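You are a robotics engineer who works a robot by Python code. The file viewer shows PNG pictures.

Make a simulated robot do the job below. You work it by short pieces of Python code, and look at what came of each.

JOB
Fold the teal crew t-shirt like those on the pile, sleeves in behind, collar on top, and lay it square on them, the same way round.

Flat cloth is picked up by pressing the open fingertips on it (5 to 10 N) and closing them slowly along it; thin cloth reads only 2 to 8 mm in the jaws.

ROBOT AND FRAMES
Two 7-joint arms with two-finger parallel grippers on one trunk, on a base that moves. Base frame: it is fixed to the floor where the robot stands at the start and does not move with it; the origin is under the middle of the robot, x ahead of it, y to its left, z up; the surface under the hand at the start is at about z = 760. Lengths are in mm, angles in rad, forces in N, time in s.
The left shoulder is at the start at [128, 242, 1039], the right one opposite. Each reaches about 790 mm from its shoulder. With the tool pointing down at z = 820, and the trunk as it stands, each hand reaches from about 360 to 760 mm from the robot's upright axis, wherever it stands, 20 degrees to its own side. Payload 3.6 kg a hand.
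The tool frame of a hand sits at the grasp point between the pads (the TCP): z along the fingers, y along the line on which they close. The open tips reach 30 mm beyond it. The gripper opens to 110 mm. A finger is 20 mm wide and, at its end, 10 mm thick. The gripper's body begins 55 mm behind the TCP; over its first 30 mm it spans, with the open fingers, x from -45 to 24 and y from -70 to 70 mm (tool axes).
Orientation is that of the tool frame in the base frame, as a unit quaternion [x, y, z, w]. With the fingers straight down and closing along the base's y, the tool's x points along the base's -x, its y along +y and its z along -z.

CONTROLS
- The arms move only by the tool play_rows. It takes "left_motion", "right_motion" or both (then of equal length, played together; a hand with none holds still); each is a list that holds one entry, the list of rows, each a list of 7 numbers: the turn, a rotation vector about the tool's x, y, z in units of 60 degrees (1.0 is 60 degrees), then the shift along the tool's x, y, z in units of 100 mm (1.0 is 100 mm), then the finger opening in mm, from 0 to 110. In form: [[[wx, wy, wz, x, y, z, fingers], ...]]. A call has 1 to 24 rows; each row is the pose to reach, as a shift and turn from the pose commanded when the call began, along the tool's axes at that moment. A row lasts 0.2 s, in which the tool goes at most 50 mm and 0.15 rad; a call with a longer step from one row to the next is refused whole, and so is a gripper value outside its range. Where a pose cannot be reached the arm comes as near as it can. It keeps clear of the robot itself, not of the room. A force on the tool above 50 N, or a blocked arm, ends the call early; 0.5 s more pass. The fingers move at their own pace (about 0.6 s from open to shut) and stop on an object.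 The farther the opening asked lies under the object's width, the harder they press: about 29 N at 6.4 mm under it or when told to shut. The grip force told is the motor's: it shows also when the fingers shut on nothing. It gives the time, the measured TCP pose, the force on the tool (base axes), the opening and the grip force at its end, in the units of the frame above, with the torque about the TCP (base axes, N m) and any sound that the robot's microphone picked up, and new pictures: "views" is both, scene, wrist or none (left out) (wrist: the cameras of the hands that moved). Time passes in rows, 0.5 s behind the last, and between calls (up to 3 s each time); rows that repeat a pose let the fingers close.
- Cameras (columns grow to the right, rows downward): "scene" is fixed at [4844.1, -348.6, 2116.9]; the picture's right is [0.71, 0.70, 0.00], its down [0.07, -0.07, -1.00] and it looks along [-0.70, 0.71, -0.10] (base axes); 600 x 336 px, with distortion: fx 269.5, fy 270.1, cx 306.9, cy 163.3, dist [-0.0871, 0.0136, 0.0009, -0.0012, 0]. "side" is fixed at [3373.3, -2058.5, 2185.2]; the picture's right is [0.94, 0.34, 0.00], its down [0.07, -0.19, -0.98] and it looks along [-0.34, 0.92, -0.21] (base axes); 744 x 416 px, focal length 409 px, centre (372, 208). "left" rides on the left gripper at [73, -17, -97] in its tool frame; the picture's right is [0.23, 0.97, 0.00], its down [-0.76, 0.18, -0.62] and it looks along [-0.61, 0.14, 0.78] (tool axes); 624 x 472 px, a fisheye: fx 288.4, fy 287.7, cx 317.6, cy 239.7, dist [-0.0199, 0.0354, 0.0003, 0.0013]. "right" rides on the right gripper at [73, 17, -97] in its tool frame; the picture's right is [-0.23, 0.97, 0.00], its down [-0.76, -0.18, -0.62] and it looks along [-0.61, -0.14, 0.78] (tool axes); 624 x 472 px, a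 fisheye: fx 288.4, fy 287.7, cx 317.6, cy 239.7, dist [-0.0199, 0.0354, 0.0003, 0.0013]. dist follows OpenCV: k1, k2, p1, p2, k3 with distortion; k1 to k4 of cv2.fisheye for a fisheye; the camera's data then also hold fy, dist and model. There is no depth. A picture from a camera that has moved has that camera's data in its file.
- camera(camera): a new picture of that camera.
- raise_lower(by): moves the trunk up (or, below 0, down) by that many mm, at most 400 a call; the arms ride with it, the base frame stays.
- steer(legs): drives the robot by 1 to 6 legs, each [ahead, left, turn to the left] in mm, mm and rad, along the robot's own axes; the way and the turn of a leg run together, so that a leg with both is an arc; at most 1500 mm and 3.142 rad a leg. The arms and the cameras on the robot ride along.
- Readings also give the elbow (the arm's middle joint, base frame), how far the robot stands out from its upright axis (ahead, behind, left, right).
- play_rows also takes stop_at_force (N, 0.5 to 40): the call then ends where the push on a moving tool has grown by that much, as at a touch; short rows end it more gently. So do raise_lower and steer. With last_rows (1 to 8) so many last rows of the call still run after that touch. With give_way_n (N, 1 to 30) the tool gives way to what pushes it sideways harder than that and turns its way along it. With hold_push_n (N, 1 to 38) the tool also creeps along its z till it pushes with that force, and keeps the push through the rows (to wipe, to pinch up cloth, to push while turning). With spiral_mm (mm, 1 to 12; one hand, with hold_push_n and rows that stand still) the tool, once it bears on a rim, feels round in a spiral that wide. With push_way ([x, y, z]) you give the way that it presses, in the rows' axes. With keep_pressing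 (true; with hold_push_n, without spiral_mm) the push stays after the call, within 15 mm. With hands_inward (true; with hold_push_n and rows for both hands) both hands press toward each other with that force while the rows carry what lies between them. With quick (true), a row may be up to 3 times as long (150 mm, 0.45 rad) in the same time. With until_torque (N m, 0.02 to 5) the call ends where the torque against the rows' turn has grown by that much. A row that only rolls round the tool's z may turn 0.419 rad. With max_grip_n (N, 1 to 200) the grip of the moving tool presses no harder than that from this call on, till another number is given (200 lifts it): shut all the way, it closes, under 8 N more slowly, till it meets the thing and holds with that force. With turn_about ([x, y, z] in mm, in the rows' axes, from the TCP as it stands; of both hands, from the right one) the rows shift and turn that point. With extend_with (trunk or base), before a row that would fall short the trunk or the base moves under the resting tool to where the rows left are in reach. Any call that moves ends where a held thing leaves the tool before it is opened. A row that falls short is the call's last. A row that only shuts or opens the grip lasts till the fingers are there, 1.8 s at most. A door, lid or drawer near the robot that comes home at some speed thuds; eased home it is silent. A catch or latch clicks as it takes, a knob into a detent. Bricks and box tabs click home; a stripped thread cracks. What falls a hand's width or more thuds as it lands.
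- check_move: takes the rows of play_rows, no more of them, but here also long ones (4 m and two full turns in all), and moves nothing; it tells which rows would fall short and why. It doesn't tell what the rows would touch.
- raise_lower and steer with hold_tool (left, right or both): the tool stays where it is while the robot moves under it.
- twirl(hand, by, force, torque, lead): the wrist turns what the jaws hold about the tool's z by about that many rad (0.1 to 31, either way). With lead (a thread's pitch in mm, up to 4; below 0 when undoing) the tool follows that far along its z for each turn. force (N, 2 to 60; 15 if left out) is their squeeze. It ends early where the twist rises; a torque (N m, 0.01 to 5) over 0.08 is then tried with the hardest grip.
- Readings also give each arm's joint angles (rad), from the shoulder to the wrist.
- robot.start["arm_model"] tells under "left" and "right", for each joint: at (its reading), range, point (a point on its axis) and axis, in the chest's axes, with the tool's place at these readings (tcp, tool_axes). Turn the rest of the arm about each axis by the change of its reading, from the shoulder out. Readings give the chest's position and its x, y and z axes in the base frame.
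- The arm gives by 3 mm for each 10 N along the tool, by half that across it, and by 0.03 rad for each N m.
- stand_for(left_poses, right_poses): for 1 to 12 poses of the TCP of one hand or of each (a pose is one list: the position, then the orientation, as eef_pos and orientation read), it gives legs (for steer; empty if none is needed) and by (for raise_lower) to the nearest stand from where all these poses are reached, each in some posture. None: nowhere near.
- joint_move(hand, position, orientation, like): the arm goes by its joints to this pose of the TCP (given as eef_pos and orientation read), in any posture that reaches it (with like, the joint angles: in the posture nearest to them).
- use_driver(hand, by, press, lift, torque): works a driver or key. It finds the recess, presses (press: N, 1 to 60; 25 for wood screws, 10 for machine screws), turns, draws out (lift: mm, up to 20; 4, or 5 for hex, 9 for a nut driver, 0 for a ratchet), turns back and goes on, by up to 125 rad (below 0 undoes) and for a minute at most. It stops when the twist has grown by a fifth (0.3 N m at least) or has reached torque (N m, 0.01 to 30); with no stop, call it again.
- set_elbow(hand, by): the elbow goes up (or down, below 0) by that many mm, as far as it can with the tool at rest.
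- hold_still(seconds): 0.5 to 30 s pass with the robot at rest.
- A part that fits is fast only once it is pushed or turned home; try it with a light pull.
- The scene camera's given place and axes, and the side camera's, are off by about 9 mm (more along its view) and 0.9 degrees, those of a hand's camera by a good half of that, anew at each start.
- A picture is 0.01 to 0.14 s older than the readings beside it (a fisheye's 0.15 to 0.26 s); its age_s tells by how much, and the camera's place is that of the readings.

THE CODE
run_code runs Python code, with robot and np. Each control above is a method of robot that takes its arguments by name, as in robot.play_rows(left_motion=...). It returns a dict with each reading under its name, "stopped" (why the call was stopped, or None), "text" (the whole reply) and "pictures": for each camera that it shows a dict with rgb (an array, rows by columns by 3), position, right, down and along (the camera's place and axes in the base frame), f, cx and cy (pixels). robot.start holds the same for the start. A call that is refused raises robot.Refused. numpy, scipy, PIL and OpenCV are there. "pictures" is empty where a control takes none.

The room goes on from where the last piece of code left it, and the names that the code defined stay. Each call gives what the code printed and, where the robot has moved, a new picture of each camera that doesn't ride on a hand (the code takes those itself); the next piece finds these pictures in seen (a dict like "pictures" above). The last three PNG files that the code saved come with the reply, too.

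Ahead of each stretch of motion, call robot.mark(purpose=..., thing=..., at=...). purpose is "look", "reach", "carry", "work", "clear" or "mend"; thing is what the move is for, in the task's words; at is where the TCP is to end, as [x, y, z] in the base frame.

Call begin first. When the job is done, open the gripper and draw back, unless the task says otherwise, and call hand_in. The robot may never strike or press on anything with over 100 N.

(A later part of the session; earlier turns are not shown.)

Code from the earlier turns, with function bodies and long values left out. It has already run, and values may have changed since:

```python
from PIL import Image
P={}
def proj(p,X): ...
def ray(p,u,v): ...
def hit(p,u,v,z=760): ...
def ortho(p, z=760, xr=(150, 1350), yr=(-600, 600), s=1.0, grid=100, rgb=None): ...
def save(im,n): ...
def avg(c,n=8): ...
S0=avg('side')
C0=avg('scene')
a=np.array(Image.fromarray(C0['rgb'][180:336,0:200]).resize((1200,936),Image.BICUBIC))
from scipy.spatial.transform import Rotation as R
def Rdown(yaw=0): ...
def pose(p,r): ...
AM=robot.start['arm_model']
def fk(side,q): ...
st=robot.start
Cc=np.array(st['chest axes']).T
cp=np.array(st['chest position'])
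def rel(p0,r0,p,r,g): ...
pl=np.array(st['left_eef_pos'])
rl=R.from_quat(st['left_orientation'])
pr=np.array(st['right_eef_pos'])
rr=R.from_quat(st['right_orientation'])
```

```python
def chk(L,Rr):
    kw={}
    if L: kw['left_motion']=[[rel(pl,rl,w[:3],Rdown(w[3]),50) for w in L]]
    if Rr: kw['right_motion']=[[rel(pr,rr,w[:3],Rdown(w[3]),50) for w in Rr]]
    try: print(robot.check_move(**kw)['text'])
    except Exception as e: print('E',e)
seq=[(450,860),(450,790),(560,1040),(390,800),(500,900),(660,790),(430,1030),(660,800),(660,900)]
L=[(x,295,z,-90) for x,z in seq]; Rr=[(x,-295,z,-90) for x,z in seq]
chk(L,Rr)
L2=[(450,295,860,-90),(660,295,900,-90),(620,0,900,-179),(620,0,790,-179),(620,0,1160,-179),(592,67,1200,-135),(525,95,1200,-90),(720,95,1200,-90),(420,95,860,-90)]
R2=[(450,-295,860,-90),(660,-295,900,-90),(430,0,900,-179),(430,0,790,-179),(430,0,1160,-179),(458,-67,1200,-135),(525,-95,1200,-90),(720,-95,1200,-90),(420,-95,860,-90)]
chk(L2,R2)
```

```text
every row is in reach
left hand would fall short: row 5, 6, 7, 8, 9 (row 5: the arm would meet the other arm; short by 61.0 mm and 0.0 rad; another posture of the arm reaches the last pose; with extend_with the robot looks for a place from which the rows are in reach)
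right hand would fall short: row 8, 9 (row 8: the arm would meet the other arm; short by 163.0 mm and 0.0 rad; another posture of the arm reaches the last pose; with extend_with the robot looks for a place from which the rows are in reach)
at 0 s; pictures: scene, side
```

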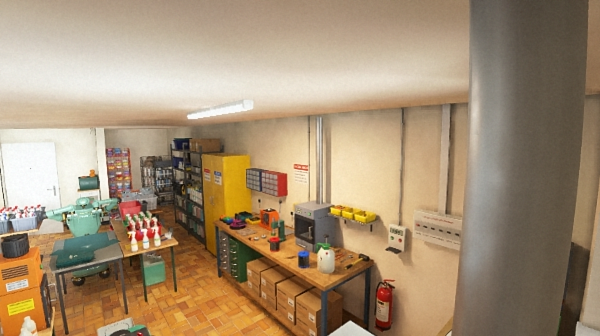

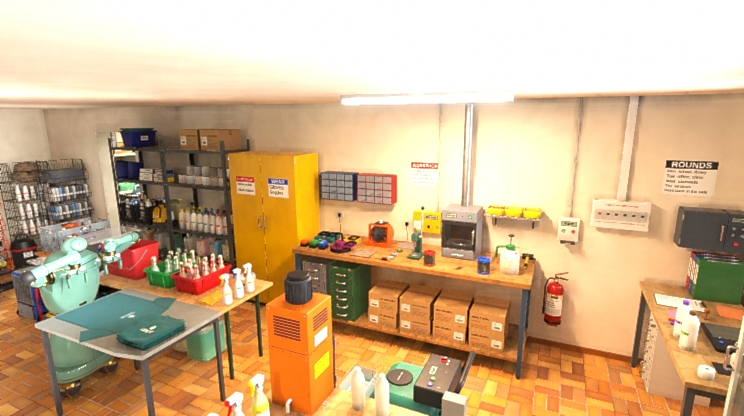

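```python
def Rt(yaw,lean=0,tilt=0):
    # lean: about tool y ; tilt: about tool x
    return Rdown(yaw)*R.from_euler('y',lean,degrees=True)*R.from_euler('x',tilt,degrees=True)
print(Rt(-90,15).apply([0,0,1]),Rt(-90,0,15).apply([0,0,1]))
def chk2(L,Rr):
    kw={}
    kw['left_motion']=[[rel(pl,rl,w[0],w[1],50) for w in L]]
    kw['right_motion']=[[rel(pr,rr,w[0],w[1],50) for w in Rr]]
    try: return robot.check_move(**kw)['text']
    except Exception as e: return 'E '+str(e)
def pair(c,a,h,lean):
    d=np.array([np.cos(np.radians(a)),np.sin(np.radians(a)),0])*h
    return (np.array(c)+d,Rt(a-179.5,-lean)),(np.array(c)-d,Rt(a-179.5,lean))
for h,lean in [(105,0),(105,10),(95,10),(95,15)]:
  for Y0 in [0,100,-100]:
    L=[([450,295,860],Rt(-90)),([660,295,900],Rt(-90))]; Rr=[([450,-295,860],Rt(-90)),([660,-295,900],Rt(-90))]
    for c,a in [([525,Y0,880],0),([525,Y0,790],0),([525,Y0,950],0),([525,Y0/2,1100],30),([525,0,1200],60),([600,0,1200],90),([680,0,1200],90),([420,0,860],90)]:
        l,r=pair(c,a,h,lean); L.append(l); Rr.append(r)
    print(h,lean,Y0,chk2(L,Rr)[:420])
```

```text
[-2.77555756e-17  2.58819045e-01 -9.65925826e-01] [-2.58819045e-01 -2.77555756e-17 -9.65925826e-01]
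105 0 0 left hand would fall short: row 7, 8, 9, 10 (row 7: joint 5 at its end (1 is at the shoulder); short by 105.0 mm and 0.489 rad; another posture of the arm reaches the last pose; with extend_with the robot looks for a place from which the rows are in reach)
right hand would fall short: row 9, 10 (row 9: joint 3, 6 at its end (1 is at the shoulder); short by 80.0 mm and 0.0 rad; another posture of the arm reaches the l
105 0 100 left hand would fall short: row 7, 8, 9, 10 (row 7: joint 5 at its end (1 is at the shoulder); short by 107.0 mm and 0.524 rad; another posture of the arm reaches the last pose; with extend_with the robot looks for a place from which the rows are in reach)
right hand would fall short: row 9, 10 (row 9: joint 3, 6 at its end (1 is at the shoulder); short by 80.0 mm and 0.0 rad; another posture of the arm reaches the l
105 0 -100 left hand would fall short: row 3, 4, 5, 6, 7, 8, 9, 10 (row 3: joint 2 at its end (1 is at the shoulder); short by 11.0 mm and 0.035 rad; another posture of the arm reaches the last pose; with extend_with the robot looks for a place from which the rows are in reach)
right hand would fall short: row 8, 9, 10 (row 8: the arm would meet the other arm; short by 38.0 mm and 0.157 rad; another posture of the arm reaches t
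105 10 0 left hand would fall short: row 6, 7, 8, 9, 10 (row 6: joint 5, 6 at its end (1 is at the shoulder); short by 51.0 mm and 0.175 rad; another posture of the arm reaches the last pose; with extend_with the robot looks for a place from which the rows are in reach)
right hand would fall short: row 9, 10 (row 9: joint 6 at its end (1 is at the shoulder); short by 70.0 mm and 0.0 rad; another posture of the arm reaches the
105 10 100 left hand would fall short: row 6, 7, 8, 9, 10 (row 6: joint 5 at its end (1 is at the shoulder); short by 68.0 mm and 0.244 rad; another posture of the arm reaches the last pose; with extend_with the robot looks for a place from which the rows are in reach)
right hand would fall short: row 9, 10 (row 9: joint 6 at its end (1 is at the shoulder); short by 70.0 mm and 0.0 rad; another posture of the arm reaches the la
105 10 -100 left hand would fall short: row 3, 4, 5, 6, 7, 8, 9, 10 (row 3: joint 2 at its end (1 is at the shoulder); short by 61.0 mm and 0.227 rad; another posture of the arm reaches the last pose; with extend_with the robot looks for a place from which the rows are in reach)
right hand would fall short: row 9, 10 (row 9: joint 6 at its end (1 is at the shoulder); short by 70.0 mm and 0.0 rad; another posture of the arm reach
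95 10 0 left hand would fall short: row 6, 7, 8, 9, 10 (row 6: joint 5 at its end (1 is at the shoulder); short by 59.0 mm and 0.209 rad; another posture of the arm reaches the last pose; with extend_with the robot looks for a place from which the rows are in reach)
right hand would fall short: row 9, 10 (row 9: the arm is stretched; short by 73.0 mm and 0.0 rad; another posture of the arm reaches the last pose; with extend_
95 10 100 left hand would fall short: row 6, 7, 8, 9, 10 (row 6: joint 5 at its end (1 is at the shoulder); short by 74.0 mm and 0.262 rad; another posture of the arm reaches the last pose; with extend_with the robot looks for a place from which the rows are in reach)
right hand would fall short: row 9, 10 (row 9: the arm is stretched; short by 73.0 mm and 0.0 rad; another posture of the arm reaches the last pose; with extend_
95 10 -100 left hand would fall short: row 3, 4, 5, 6, 7, 8, 9, 10 (row 3: joint 2 at its end (1 is at the shoulder); short by 46.0 mm and 0.175 rad; another posture of the arm reaches the last pose; with extend_with the robot looks for a place from which the rows are in reach)
right hand would fall short: row 9, 10 (row 9: the arm is stretched; short by 73.0 mm and 0.0 rad; another posture of the arm reaches the last pose; wit
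95 15 0 left hand would fall short: row 6, 7, 8, 9, 10 (row 6: joint 5, 6 at its end (1 is at the shoulder); short by 97.0 mm and 0.314 rad; another posture of the arm reaches the last pose; with extend_with the robot looks for a place from which the rows are in reach)
right hand would fall short: row 9, 10 (row 9: the arm is stretched; short by 67.0 mm and 0.0 rad; another posture of the arm reaches the last pose; with exte
95 15 100 left hand would fall short: row 6, 7, 8, 9, 10 (row 6: joint 5 at its end (1 is at the shoulder); short by 122.0 mm and 0.436 rad; another posture of the arm reaches the last pose; with extend_with the robot looks for a place from which the rows are in reach)
right hand would fall short: row 9, 10 (row 9: the arm is stretched; short by 67.0 mm and 0.0 rad; another posture of the arm reaches the last pose; with extend
95 15 -100 left hand would fall short: row 3, 4, 5, 6, 7, 8, 9, 10 (row 3: the arm is stretched; short by 72.0 mm and 0.279 rad; another posture of the arm reaches the last pose; with extend_with the robot looks for a place from which the rows are in reach)
right hand would fall short: row 9, 10 (row 9: the arm is stretched; short by 67.0 mm and 0.0 rad; another posture of the arm reaches the last pose; with extend_with the rob
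at 0 s; pictures: scene, side
```

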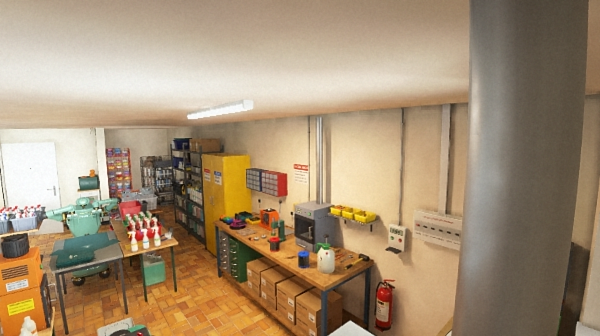

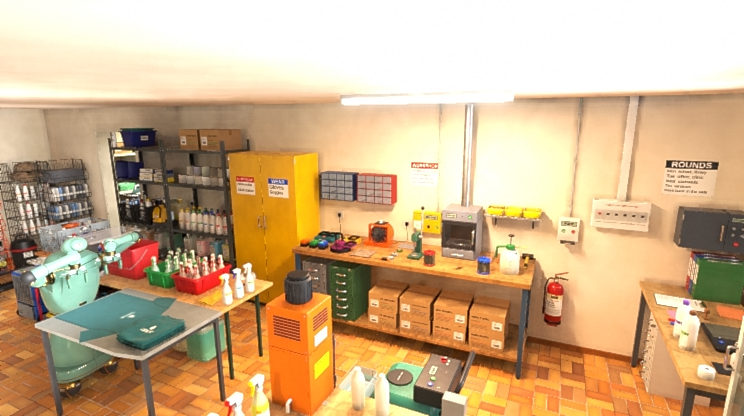

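```python
P0=dict(P)
robot.mark(purpose='reach',thing='teal crew t-shirt',at=[720,-250,1021])
r=robot.steer(legs=[[-153,-376,0],[0,-530,1.515],[110,-365,0]])
print(r['text'])
last=r
def wr():
    return {c:robot.camera(camera=c)['pictures'][c] for c in ['left','right']}
P1=wr()
save(ortho(P1['left'],s=0.9),'ol.png'); save(ortho(P1['right'],s=0.9),'or.png')
Image.fromarray(P1['right']['rgb']).resize((1248,944),Image.LANCZOS).save('r.png')
```

```text
time_s: 8.7
left_eef_pos: [448.0, -242.4, 1037.8]
left_orientation: [-0.682, 0.731, 0.0, 0.001]
left_contact_force: [-0.2, -0.5, 0.5]
left_moment: [0.08, -0.04, 0.0]
left_opening: 110.1
left_grip_force: 0.1
left_joint angles: [2.578, 0.642, -1.658, 2.117, 2.838, -1.915, 2.059]
left_elbow: [162.1, -283.8, 1210.0]
right_eef_pos: [719.5, -267.8, 1021.3]
right_orientation: [-0.688, 0.725, -0.002, 0.0]
right_contact_force: [0.2, -0.1, -0.3]
right_moment: [0.01, 0.05, 0.0]
right_opening: 110.1
right_grip_force: 0.1
right_joint angles: [2.346, 0.744, -1.431, 2.213, -1.745, 2.126, -2.347]
right_elbow: [999.0, -319.9, 1155.0]
trunk travel left (down, up): [-158.0, 605.0]
robot x, y, heading: [545.6, -641.1, 1.513]
stands out: [450.0, 310.0, 470.0, 500.0]
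chest position: [552.7, -532.2, 1045.2]
chest axes: [[0.0579, 0.9515, -0.3022], [-0.9982, 0.0605, -0.0007], [0.0177, 0.3017, 0.9532]]
cut short: leg 2
at 9 s; pictures: scene, side, ol.png, or.png, r.png
```

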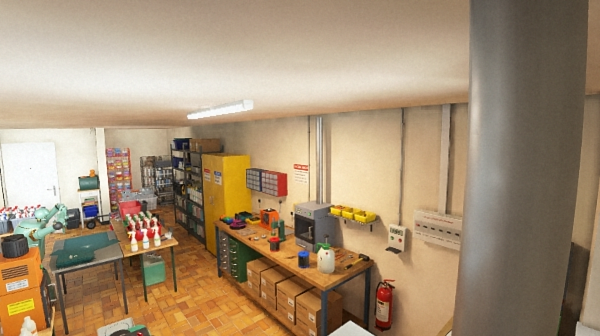

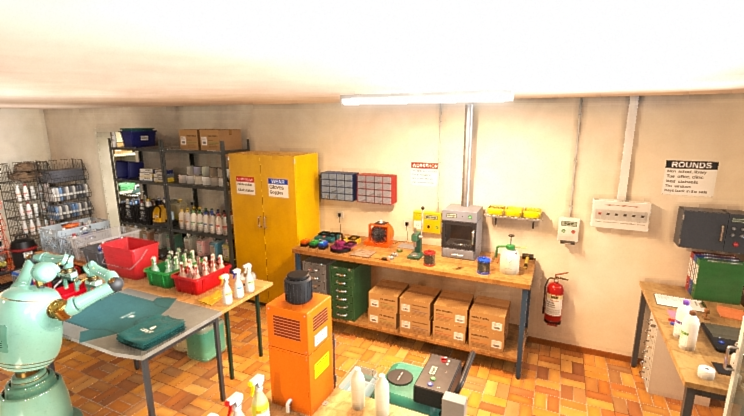

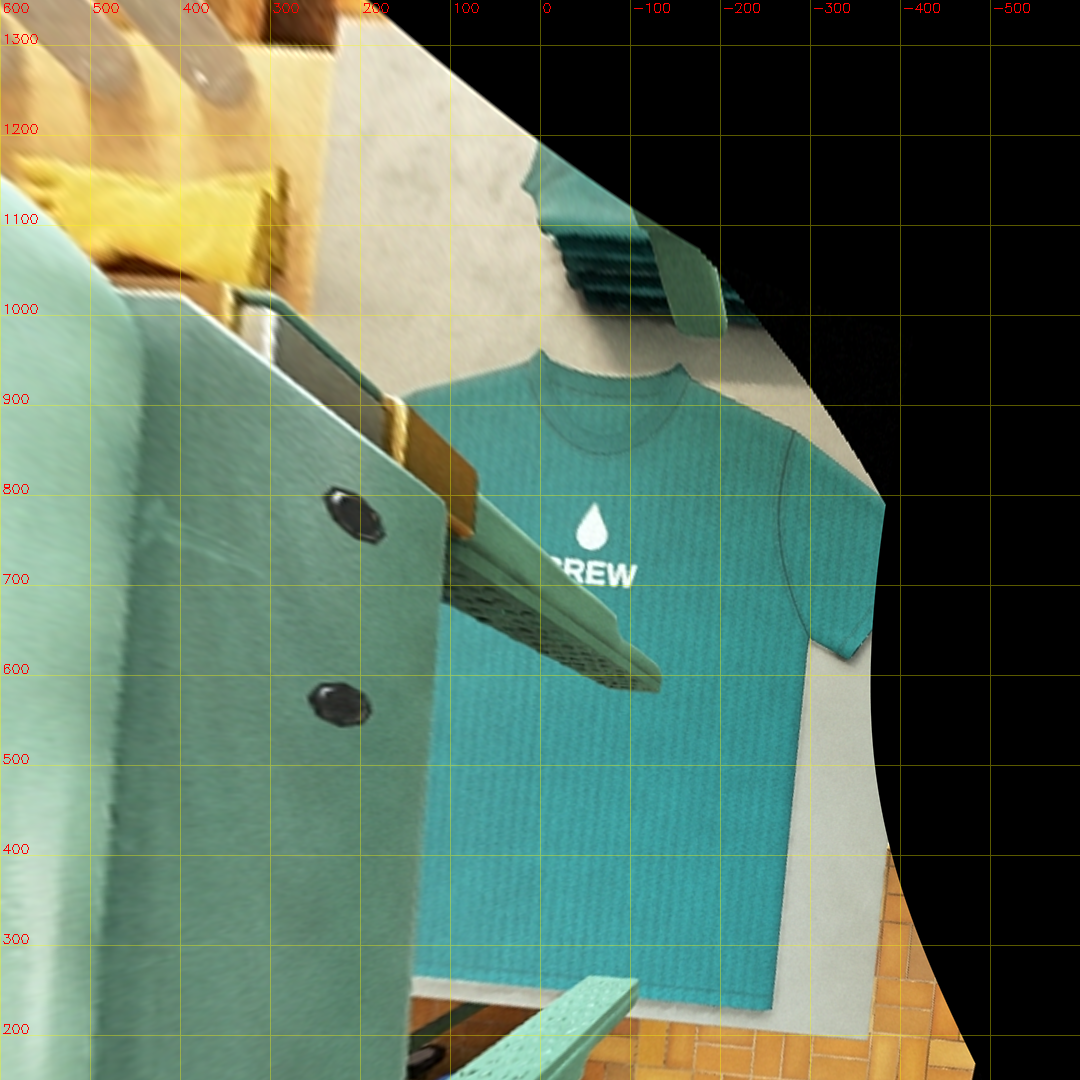

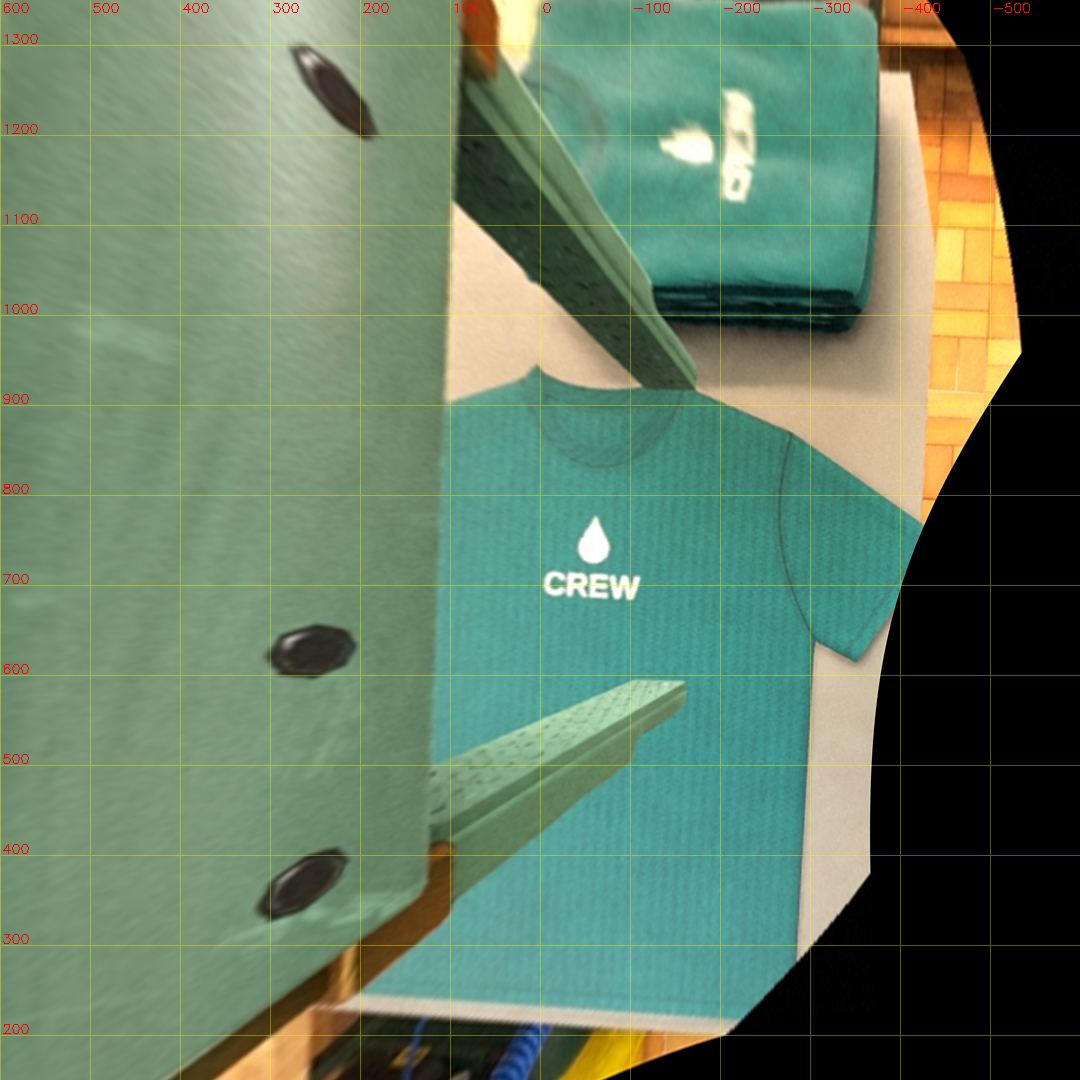

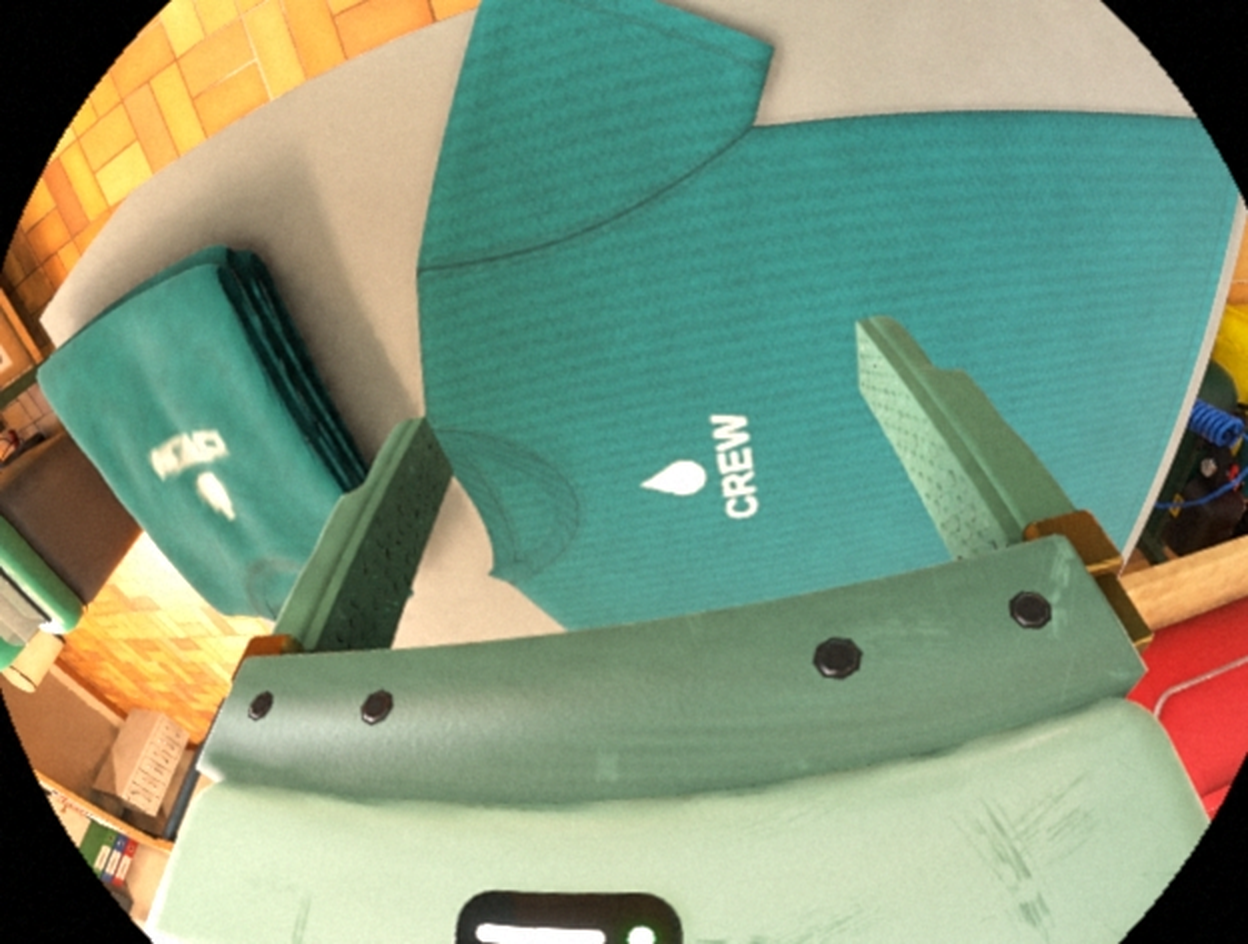

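```python
print(last['stopped'],[k for k in last.keys()])
from scipy.optimize import least_squares
views={'L0':('left',P0['left'],st),'R0':('right',P0['right'],st),'L1':('left',P1['left'],last),'R1':('right',P1['right'],last)}
obs={'A':{'R0':(227,-264),'L1':(229,-257)},'B':{'L0':(276,230)},
'C':{'L0':(640,-303),'R0':(642,-288),'L1':(641,-299),'R1':(638,-305)},
'D':{'L0':(687,193),'R0':(672,211)},
'E':{'L0':(755,-65),'R0':(748,-44),'L1':(757,-57),'R1':(743,-59)},
'F':{'L1':(962,-1),'R1':(945,4)},'G':{'L1':(872,-283),'R1':(870,-279)},
'H':{'R0':(198,-373),'L1':(195,-364)},
'I':{'L0':(619,-350),'R0':(624,-334),'L1':(618,-345),'R1':(616,-351)},
'W':{'R0':(717,-94),'L1':(723,-107),'R1':(710,-110)},
'Cc':{'L0':(717,-8),'R0':(709,13),'R1':(702,-3)},
'J':{'L0':(676,239),'R0':(659,262)},'K':{'L0':(741,-440),'R0':(743,-419)},'F2':{'L1':(945,-156)}}
pix={k:{v:proj(views[v][1],[xy[0],xy[1],760]) for v,xy in o.items()} for k,o in obs.items()}
def corr(p,e):
    M=np.array([p['right'],p['down'],p['along']]).T
    M2=M@R.from_rotvec(e[:3]).as_matrix(); q=dict(p)
    q['right'],q['down'],q['along']=M2.T; q['position']=p['position']+M@e[3:6]; return q
keys=list(obs)
def res(x):
    e={'left':x[:6],'right':x[6:12]}; z=x[12]; out=[]
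    for i,k in enumerate(keys):
        X=[x[13+2*i],x[14+2*i],z]
        for v,uv in pix[k].items():
            out+=list((proj(corr(views[v][1],e[views[v][0]]),X)-uv)/1.0)
    for s in e: out+=list(e[s][:3]/0.007)+list(e[s][3:]/4)
    out.append((z-762)/8)
    return np.array(out)
x0=np.r_[np.zeros(12),760,np.concatenate([np.mean(list(obs[k].values()),0) for k in keys])]
sol=least_squares(res,x0,x_scale=np.r_[[.01]*3,[3]*3,[.01]*3,[3]*3,[3]*(1+2*len(keys))])
x=sol.x; print(x[:13].round(4),np.sqrt(np.mean(sol.fun[:-13]**2)))
F={k:x[13+2*i:15+2*i] for i,k in enumerate(keys)}; print({k:v.round() for k,v in F.items()})
E={'left':x[:6].copy(),'right':x[6:12].copy()}
pr1=corr(P1['right'],E['right']); pl1=corr(P1['left'],E['left'])
a=ortho(pr1,z=762,xr=(900,1400),yr=(-450,100),s=1.5,grid=50); b=ortho(pr1,z=815,xr=(900,1400),yr=(-450,100),s=1.5,grid=50)
save(np.hstack([a,b]),'p.png')
Image.fromarray(np.hstack([P1['right']['rgb'][110:330,0:220],P1['left']['rgb'][170:390,0:220]])).resize((1760,880),Image.BICUBIC).save('p2.png')
```

```text
None ['stopped', 'text', 'time_s', 'left_eef_pos', 'left_orientation', 'left_contact_force', 'left_moment', 'left_opening', 'left_grip_force', 'left_joint angles', 'left_elbow', 'right_eef_pos', 'right_orientation', 'right_contact_force', 'right_moment', 'right_opening', 'right_grip_force', 'right_joint angles', 'right_elbow', 'trunk travel left (down, up)', 'robot x, y, heading', 'stands out', 'chest position', 'chest axes', 'cut short', 'pictures']
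[ 5.900000e-03  1.030000e-02 -1.320000e-02 -7.988000e-01 -3.988000e-01
 -2.710400e+00 -5.800000e-03 -1.680000e-02  1.400000e-02 -1.682700e+00
  1.060600e+00  3.039400e+00  7.613918e+02] 0.3529181945078962
{'A': array([ 229., -265.]), 'B': array([270., 228.]), 'C': array([ 643., -300.]), 'D': array([680., 197.]), 'E': array([753., -58.]), 'F': array([957.,   2.]), 'G': array([ 875., -280.]), 'H': array([ 197., -373.]), 'I': array([ 621., -346.]), 'W': array([ 720., -107.]), 'Cc': array([713.,  -1.]), 'J': array([667., 244.]), 'K': array([ 743., -433.]), 'F2': array([ 944., -152.])}
at 9 s; pictures: p.png, p2.png
```

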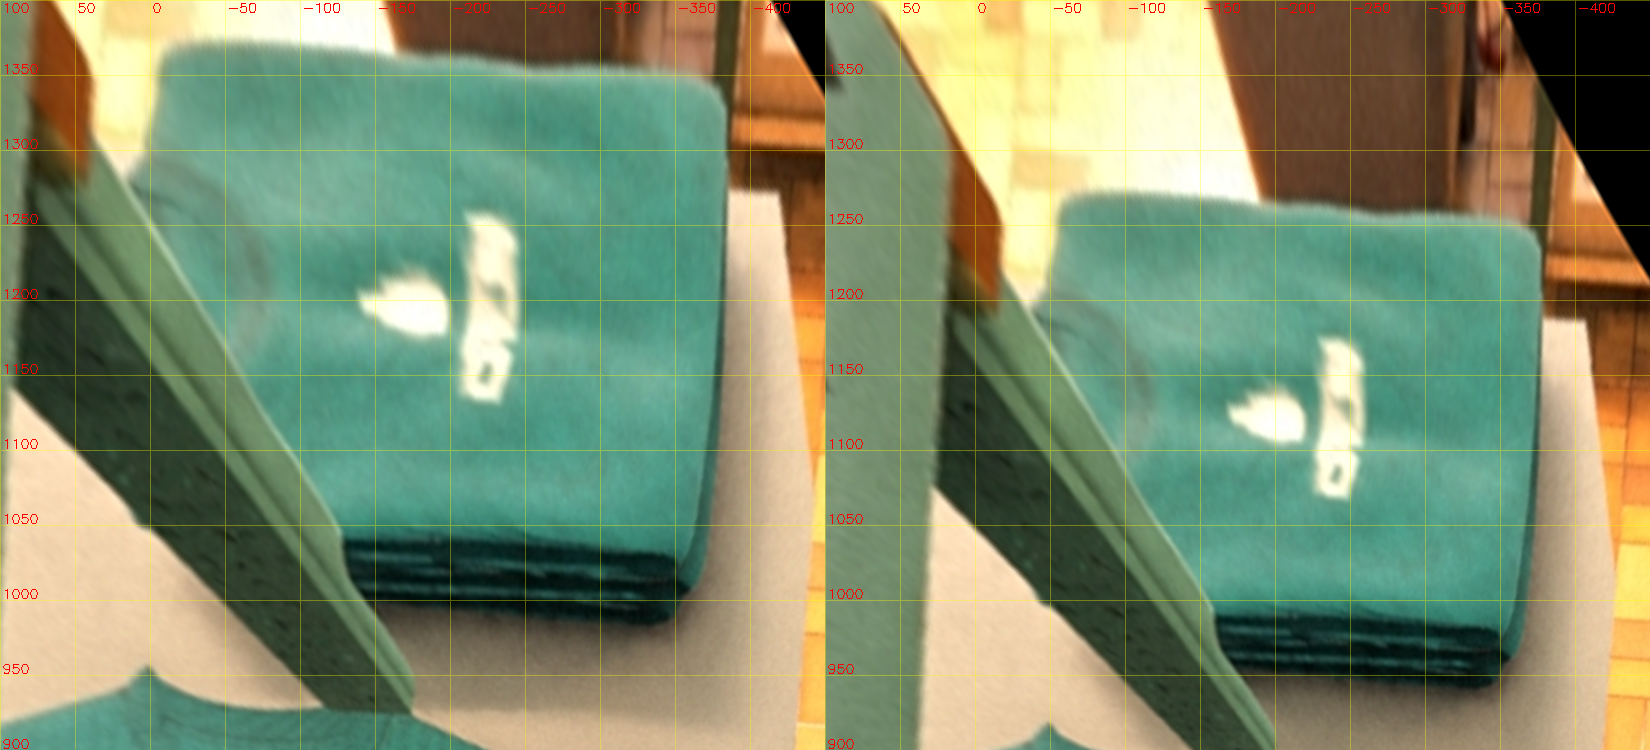

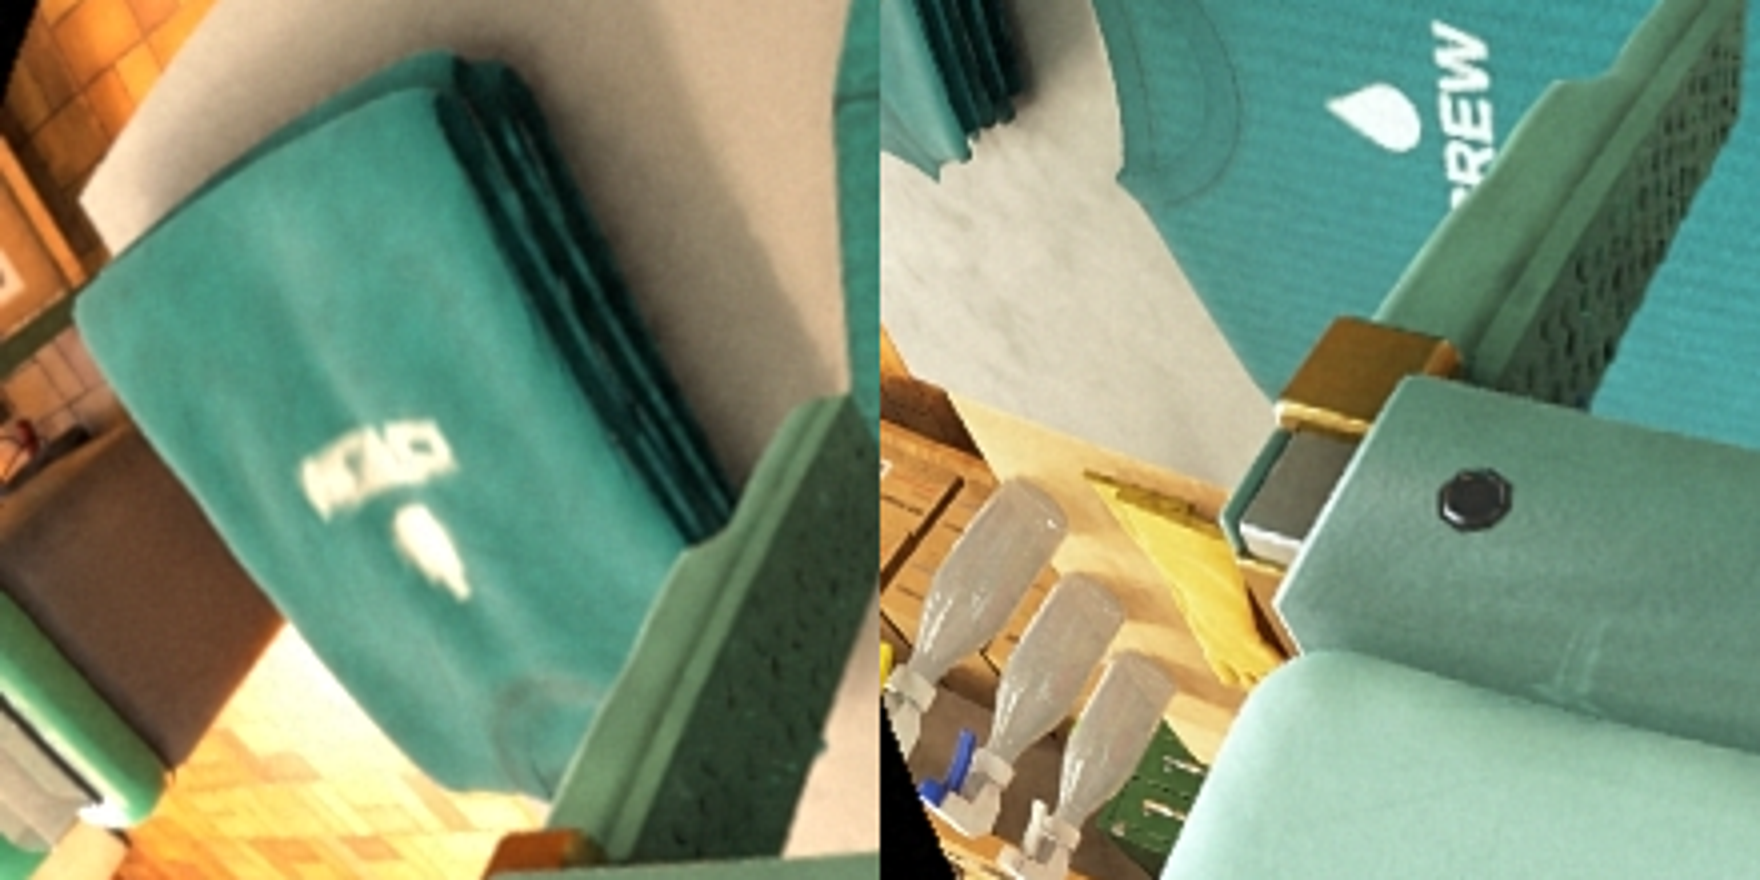

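```python
from scipy.interpolate import CubicSpline, PchipInterpolator
from scipy.spatial.transform import Slerp
O=(F['A']+F['B'])/2; u=(F['F']+F['F2'])/2-O; u/=np.linalg.norm(u); v=np.array([-u[1],u[0]]); yaw0=np.degrees(np.arctan2(u[1],u[0]))
def W(a,b,z): return np.r_[O+a*u+b*v,z]
print(O,u,yaw0,{k:(round((p-O)@u),round((p-O)@v)) for k,p in F.items()})
def cur(s): return np.array(last[s+'_eef_pos'],float),R.from_quat(last[s+'_orientation'])
def path(s,wps,n,g0=None,ease=True):
    """wps: list of (pos,rot,grip[,t]); returns n rows through them"""
    p0,r0=cur(s); g0=G[s] if g0 is None else g0
    Ps=np.array([p0]+[w[0] for w in wps],float); Rs=R.concatenate([r0]+[w[1] for w in wps]); Gs=[g0]+[w[2] for w in wps]
    if len(wps[0])>3: t=np.array([0]+[w[3] for w in wps],float)
    else:
        d=np.maximum(np.linalg.norm(np.diff(Ps,axis=0),axis=1),300*(Rs[:-1].inv()*Rs[1:]).magnitude())+1e-3; t=np.r_[0,np.cumsum(d)]
    t/=t[-1]; k=np.arange(1,n+1)/n
    if ease:
        a=0.2; vm=1/(1-a); k=np.where(k<a,vm*k*k/(2*a),np.where(k>1-a,1-vm*(1-k)**2/(2*a),vm*(k-a/2)))
    k=np.clip(k,0,1); pp=PchipInterpolator(t,Ps)(k); rr_=Slerp(t,Rs)(k); gg=np.interp(k,t,Gs)
    return [rel(p0,r0,pp[i],rr_[i],gg[i]) for i in range(n)]
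G={'left':110,'right':110}
def brief(r):
    for s in ['left','right']:
        print(s,r[s+'_eef_pos'],'F',r[s+'_contact_force'],'open',r[s+'_opening'],'grip',r[s+'_grip_force'],'q',r[s+'_joint angles'])
    print('stopped',r['stopped'],'t',r['time_s'],'chest',r['chest position'],{k:r[k] for k in r if k not in st and k!='pictures'})
def play(L=None,Rr=None,check=True,**kw):
    global last
    m={}
    if L: m['left_motion']=[L]
    if Rr: m['right_motion']=[Rr]
    if check:
        t=robot.check_move(**m)['text']
        if 'every row is in reach' not in t: print('NOT PLAYED:',t); return None
    r=robot.play_rows(**m,**kw); last=r
    if L: G['left']=L[-1][6]
    if Rr: G['right']=Rr[-1][6]
    brief(r); return r
def wr():
    return {c:corr(robot.camera(camera=c)['pictures'][c],E[c]) for c in ['left','right']}
Rn=Rdown(yaw0)
robot.mark(purpose='reach',thing='teal crew t-shirt, near side fold line',at=list(W(630,-137,792)))
L=path('left',[(W(40,-137,880),Rn,50)],16); Rr=path('right',[(W(630,-137,880),Rn,50)],16)
play(L,Rr)
P2=wr(); st2=last
save(np.hstack([ortho(P2['left'],z=761,xr=(150,600),yr=(-450,150),s=1.3,grid=50),ortho(P2['right'],z=761,xr=(700,1150),yr=(-450,150),s=1.3,grid=50)]),'o.png')
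save(np.hstack([P2['left']['rgb'],P2['right']['rgb']]),'w.png')
```

```text
[249.54397123 -18.77362966] [ 0.99682711 -0.07959716] -4.565410641570061 {'A': (-1, -247), 'B': (1, 247), 'C': (415, -249), 'D': (412, 249), 'E': (505, 1), 'F': (703, 77), 'G': (644, -210), 'H': (-24, -357), 'I': (397, -296), 'W': (476, -51), 'Cc': (461, 54), 'J': (396, 295), 'K': (525, -374), 'F2': (703, -77)}
left [279.5, -158.8, 880.9] F [-0.1, -0.1, 0.5] open 50.1 grip 0.0 q [1.712, 1.147, -1.271, 2.124, 2.344, -2.152, 0.129]
right [866.9, -206.3, 880.0] F [0.1, 0.3, 0.1] open 50.1 grip 0.1 q [1.977, 1.182, -1.581, 2.178, -2.142, 1.972, -1.204]
stopped None t 13.0 chest [553.5, -532.7, 1046.3] {"left joints allow a turn about the tool's z of": [3.665, -3.142], "right joints allow a turn about the tool's z of": [4.712, -1.92]}
at 13 s; pictures: scene, side, o.png, w.png
```

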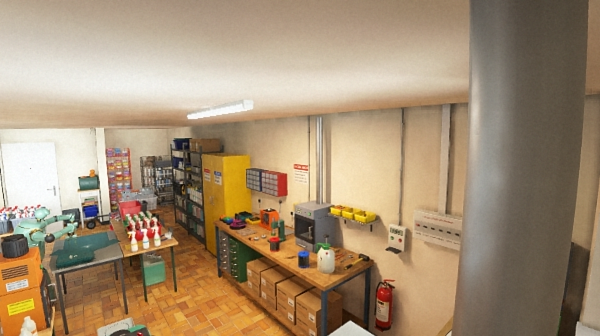

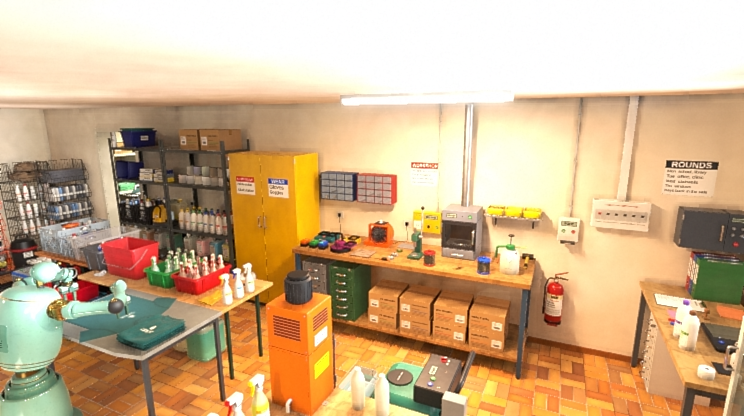

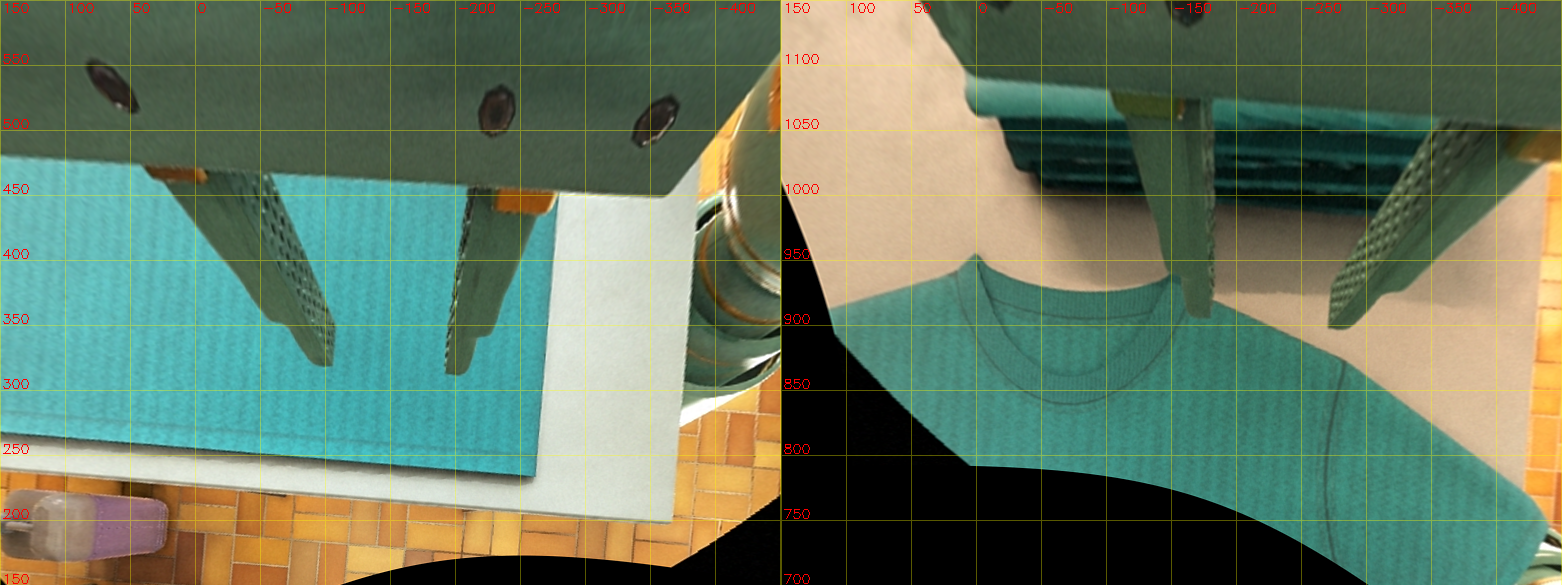

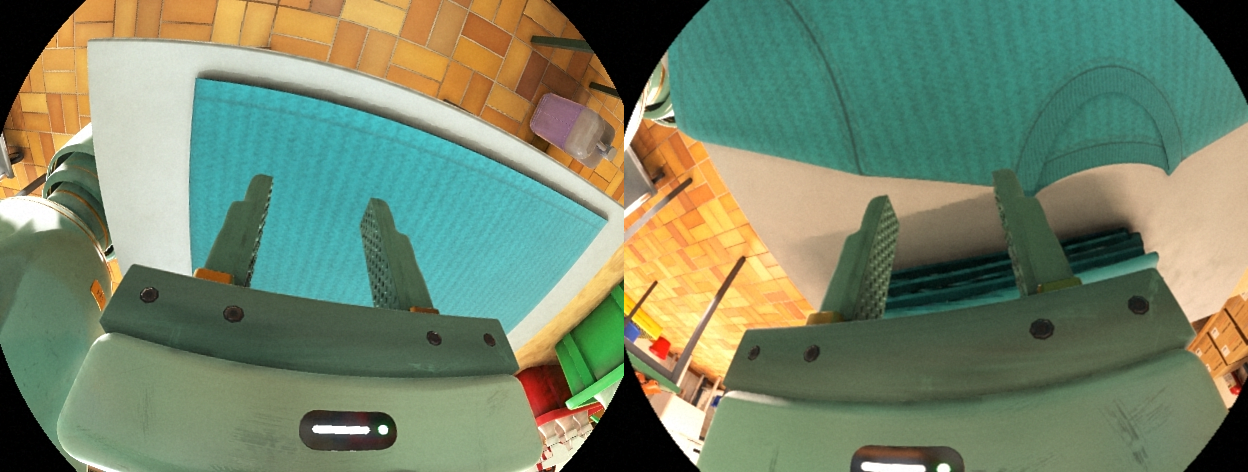

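```python
L=path('left',[(W(42,-135,800),Rn,50)],5); Rr=path('right',[(W(630,-138,800),Rn,50)],5)
play(L,Rr)
z=[[0,0,0,0,0,0,50]]*6
play(z,z,check=False,hold_push_n=7)
Pw=wr(); save(np.hstack([Pw['left']['rgb'],Pw['right']['rgb']]),'w.png')
```

```text
left [280.2, -156.9, 799.5] F [-0.1, -0.1, 0.3] open 50.1 grip 0.0 q [1.475, 1.133, -1.272, 2.11, 2.028, -1.955, -0.002]
right [866.6, -207.1, 800.5] F [0.1, 0.0, -0.1] open 50.1 grip 0.0 q [1.782, 1.171, -1.637, 2.166, -2.234, 1.772, -1.096]
stopped None t 14.7 chest [553.4, -532.6, 1046.4] {"left joints allow a turn about the tool's z of": [3.491, -3.142], "right joints allow a turn about the tool's z of": [4.538, -1.92]}
left [280.2, -156.9, 794.7] F [-0.5, -0.2, 6.6] open 50.1 grip 0.1 q [1.459, 1.131, -1.272, 2.107, 2.005, -1.937, -0.012]
right [866.7, -207.3, 789.7] F [1.2, -0.6, 9.1] open 50.1 grip 0.0 q [1.752, 1.166, -1.644, 2.157, -2.248, 1.74, -1.084]
stopped None t 16.1 chest [553.4, -533.9, 1046.6] {'left_mean force': [-0.32, -0.53, 3.9], 'right_mean force': [0.11, 0.03, 1.27], "left joints allow a turn about the tool's z of": [3.491, -3.142], "right joints allow a turn about the tool's z of": [4.538, -1.92]}
at 16 s; pictures: scene, side, w.png
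```

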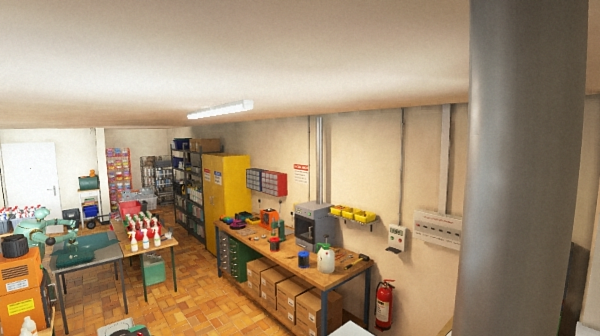

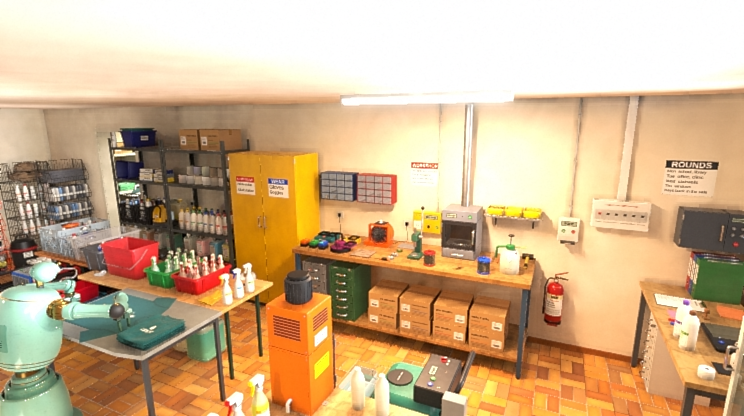

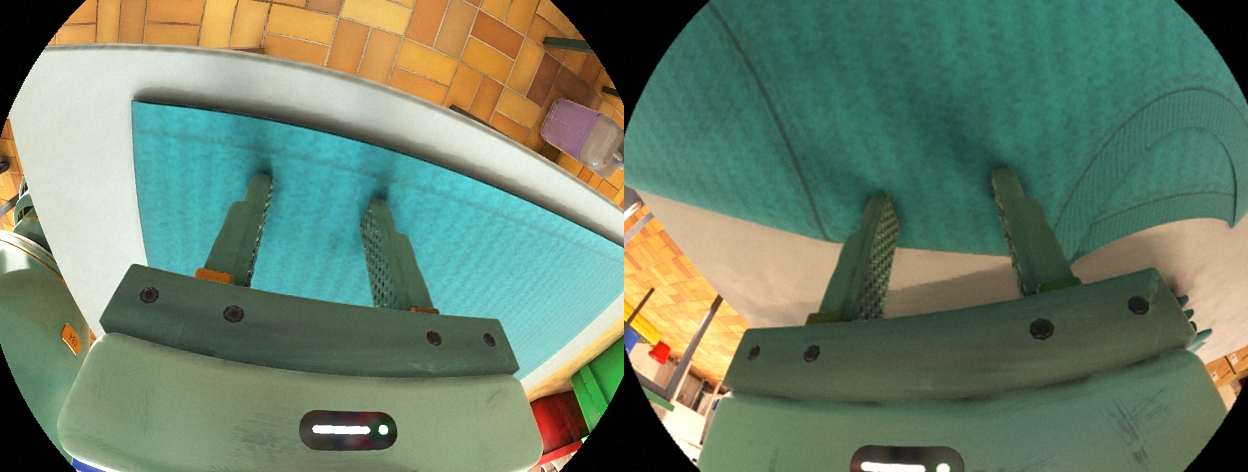

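```python
z=[[0,0,0,0,0,0,g] for g in [44,38,32,26,20,14,7,0,0]]
play(z,z,check=False,hold_push_n=7)
def show(n='w.png'):
    global Pw
    Pw=wr(); save(np.hstack([Pw['left']['rgb'],Pw['right']['rgb']]),n)
def side(n='s.png'):
    s=avg('side',4); c=avg('scene',4)
    a=np.array(Image.fromarray(s['rgb'][230:380,10:230]).resize((880,600),Image.BICUBIC))
    b=np.array(Image.fromarray(c['rgb'][190:290,20:150]).resize((780,600),Image.BICUBIC))
    save(np.hstack([a,b]),n)
show()
```

```text
left [280.3, -157.0, 794.7] F [0.0, -0.5, 7.0] open 3.9 grip 23.7 q [1.459, 1.131, -1.271, 2.107, 2.005, -1.937, -0.017]
right [866.6, -207.2, 789.8] F [1.0, -0.6, 8.6] open 6.3 grip 3.9 q [1.751, 1.166, -1.641, 2.157, -2.248, 1.744, -1.086]
stopped None t 24.3 chest [553.4, -533.8, 1046.4] {'left_mean force': [0.11, -0.35, 6.96], 'right_mean force': [-0.02, 0.02, 6.94], "left joints allow a turn about the tool's z of": [3.491, -3.142], "right joints allow a turn about the tool's z of": [4.538, -1.92]}
at 24 s; pictures: scene, side, w.png
```

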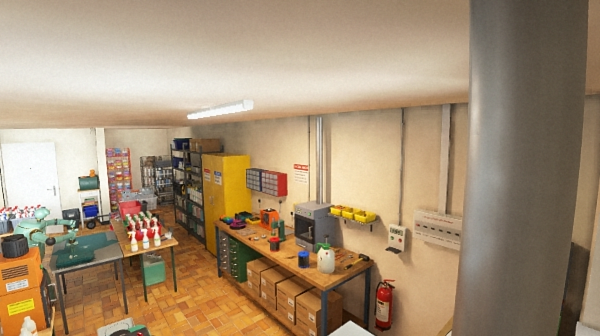

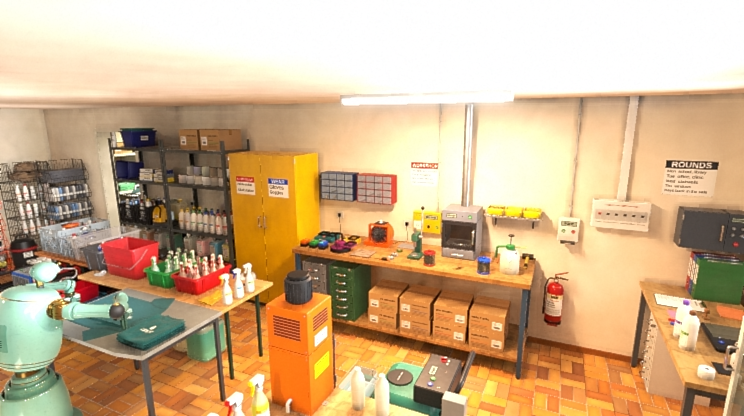

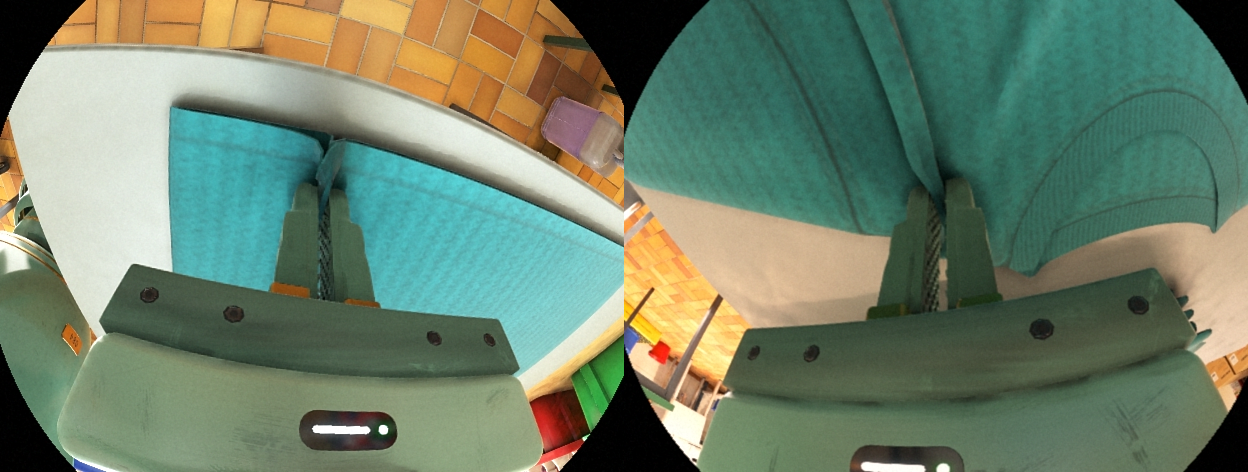

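```python
r=robot.camera(camera='right'); print(r['text']); print(G, last['time_s'])
Pw=wr()
a=np.array(Image.fromarray(Pw['left']['rgb'][90:310,220:440]).resize((770,770),Image.BICUBIC))
b=np.array(Image.fromarray(Pw['right']['rgb'][90:310,200:420]).resize((770,770),Image.BICUBIC))
save(np.hstack([a,b]),'z.png'); side()
```

```text
taken
{'left': 0, 'right': 0} 24.3
at 24 s; pictures: z.png, s.png
```

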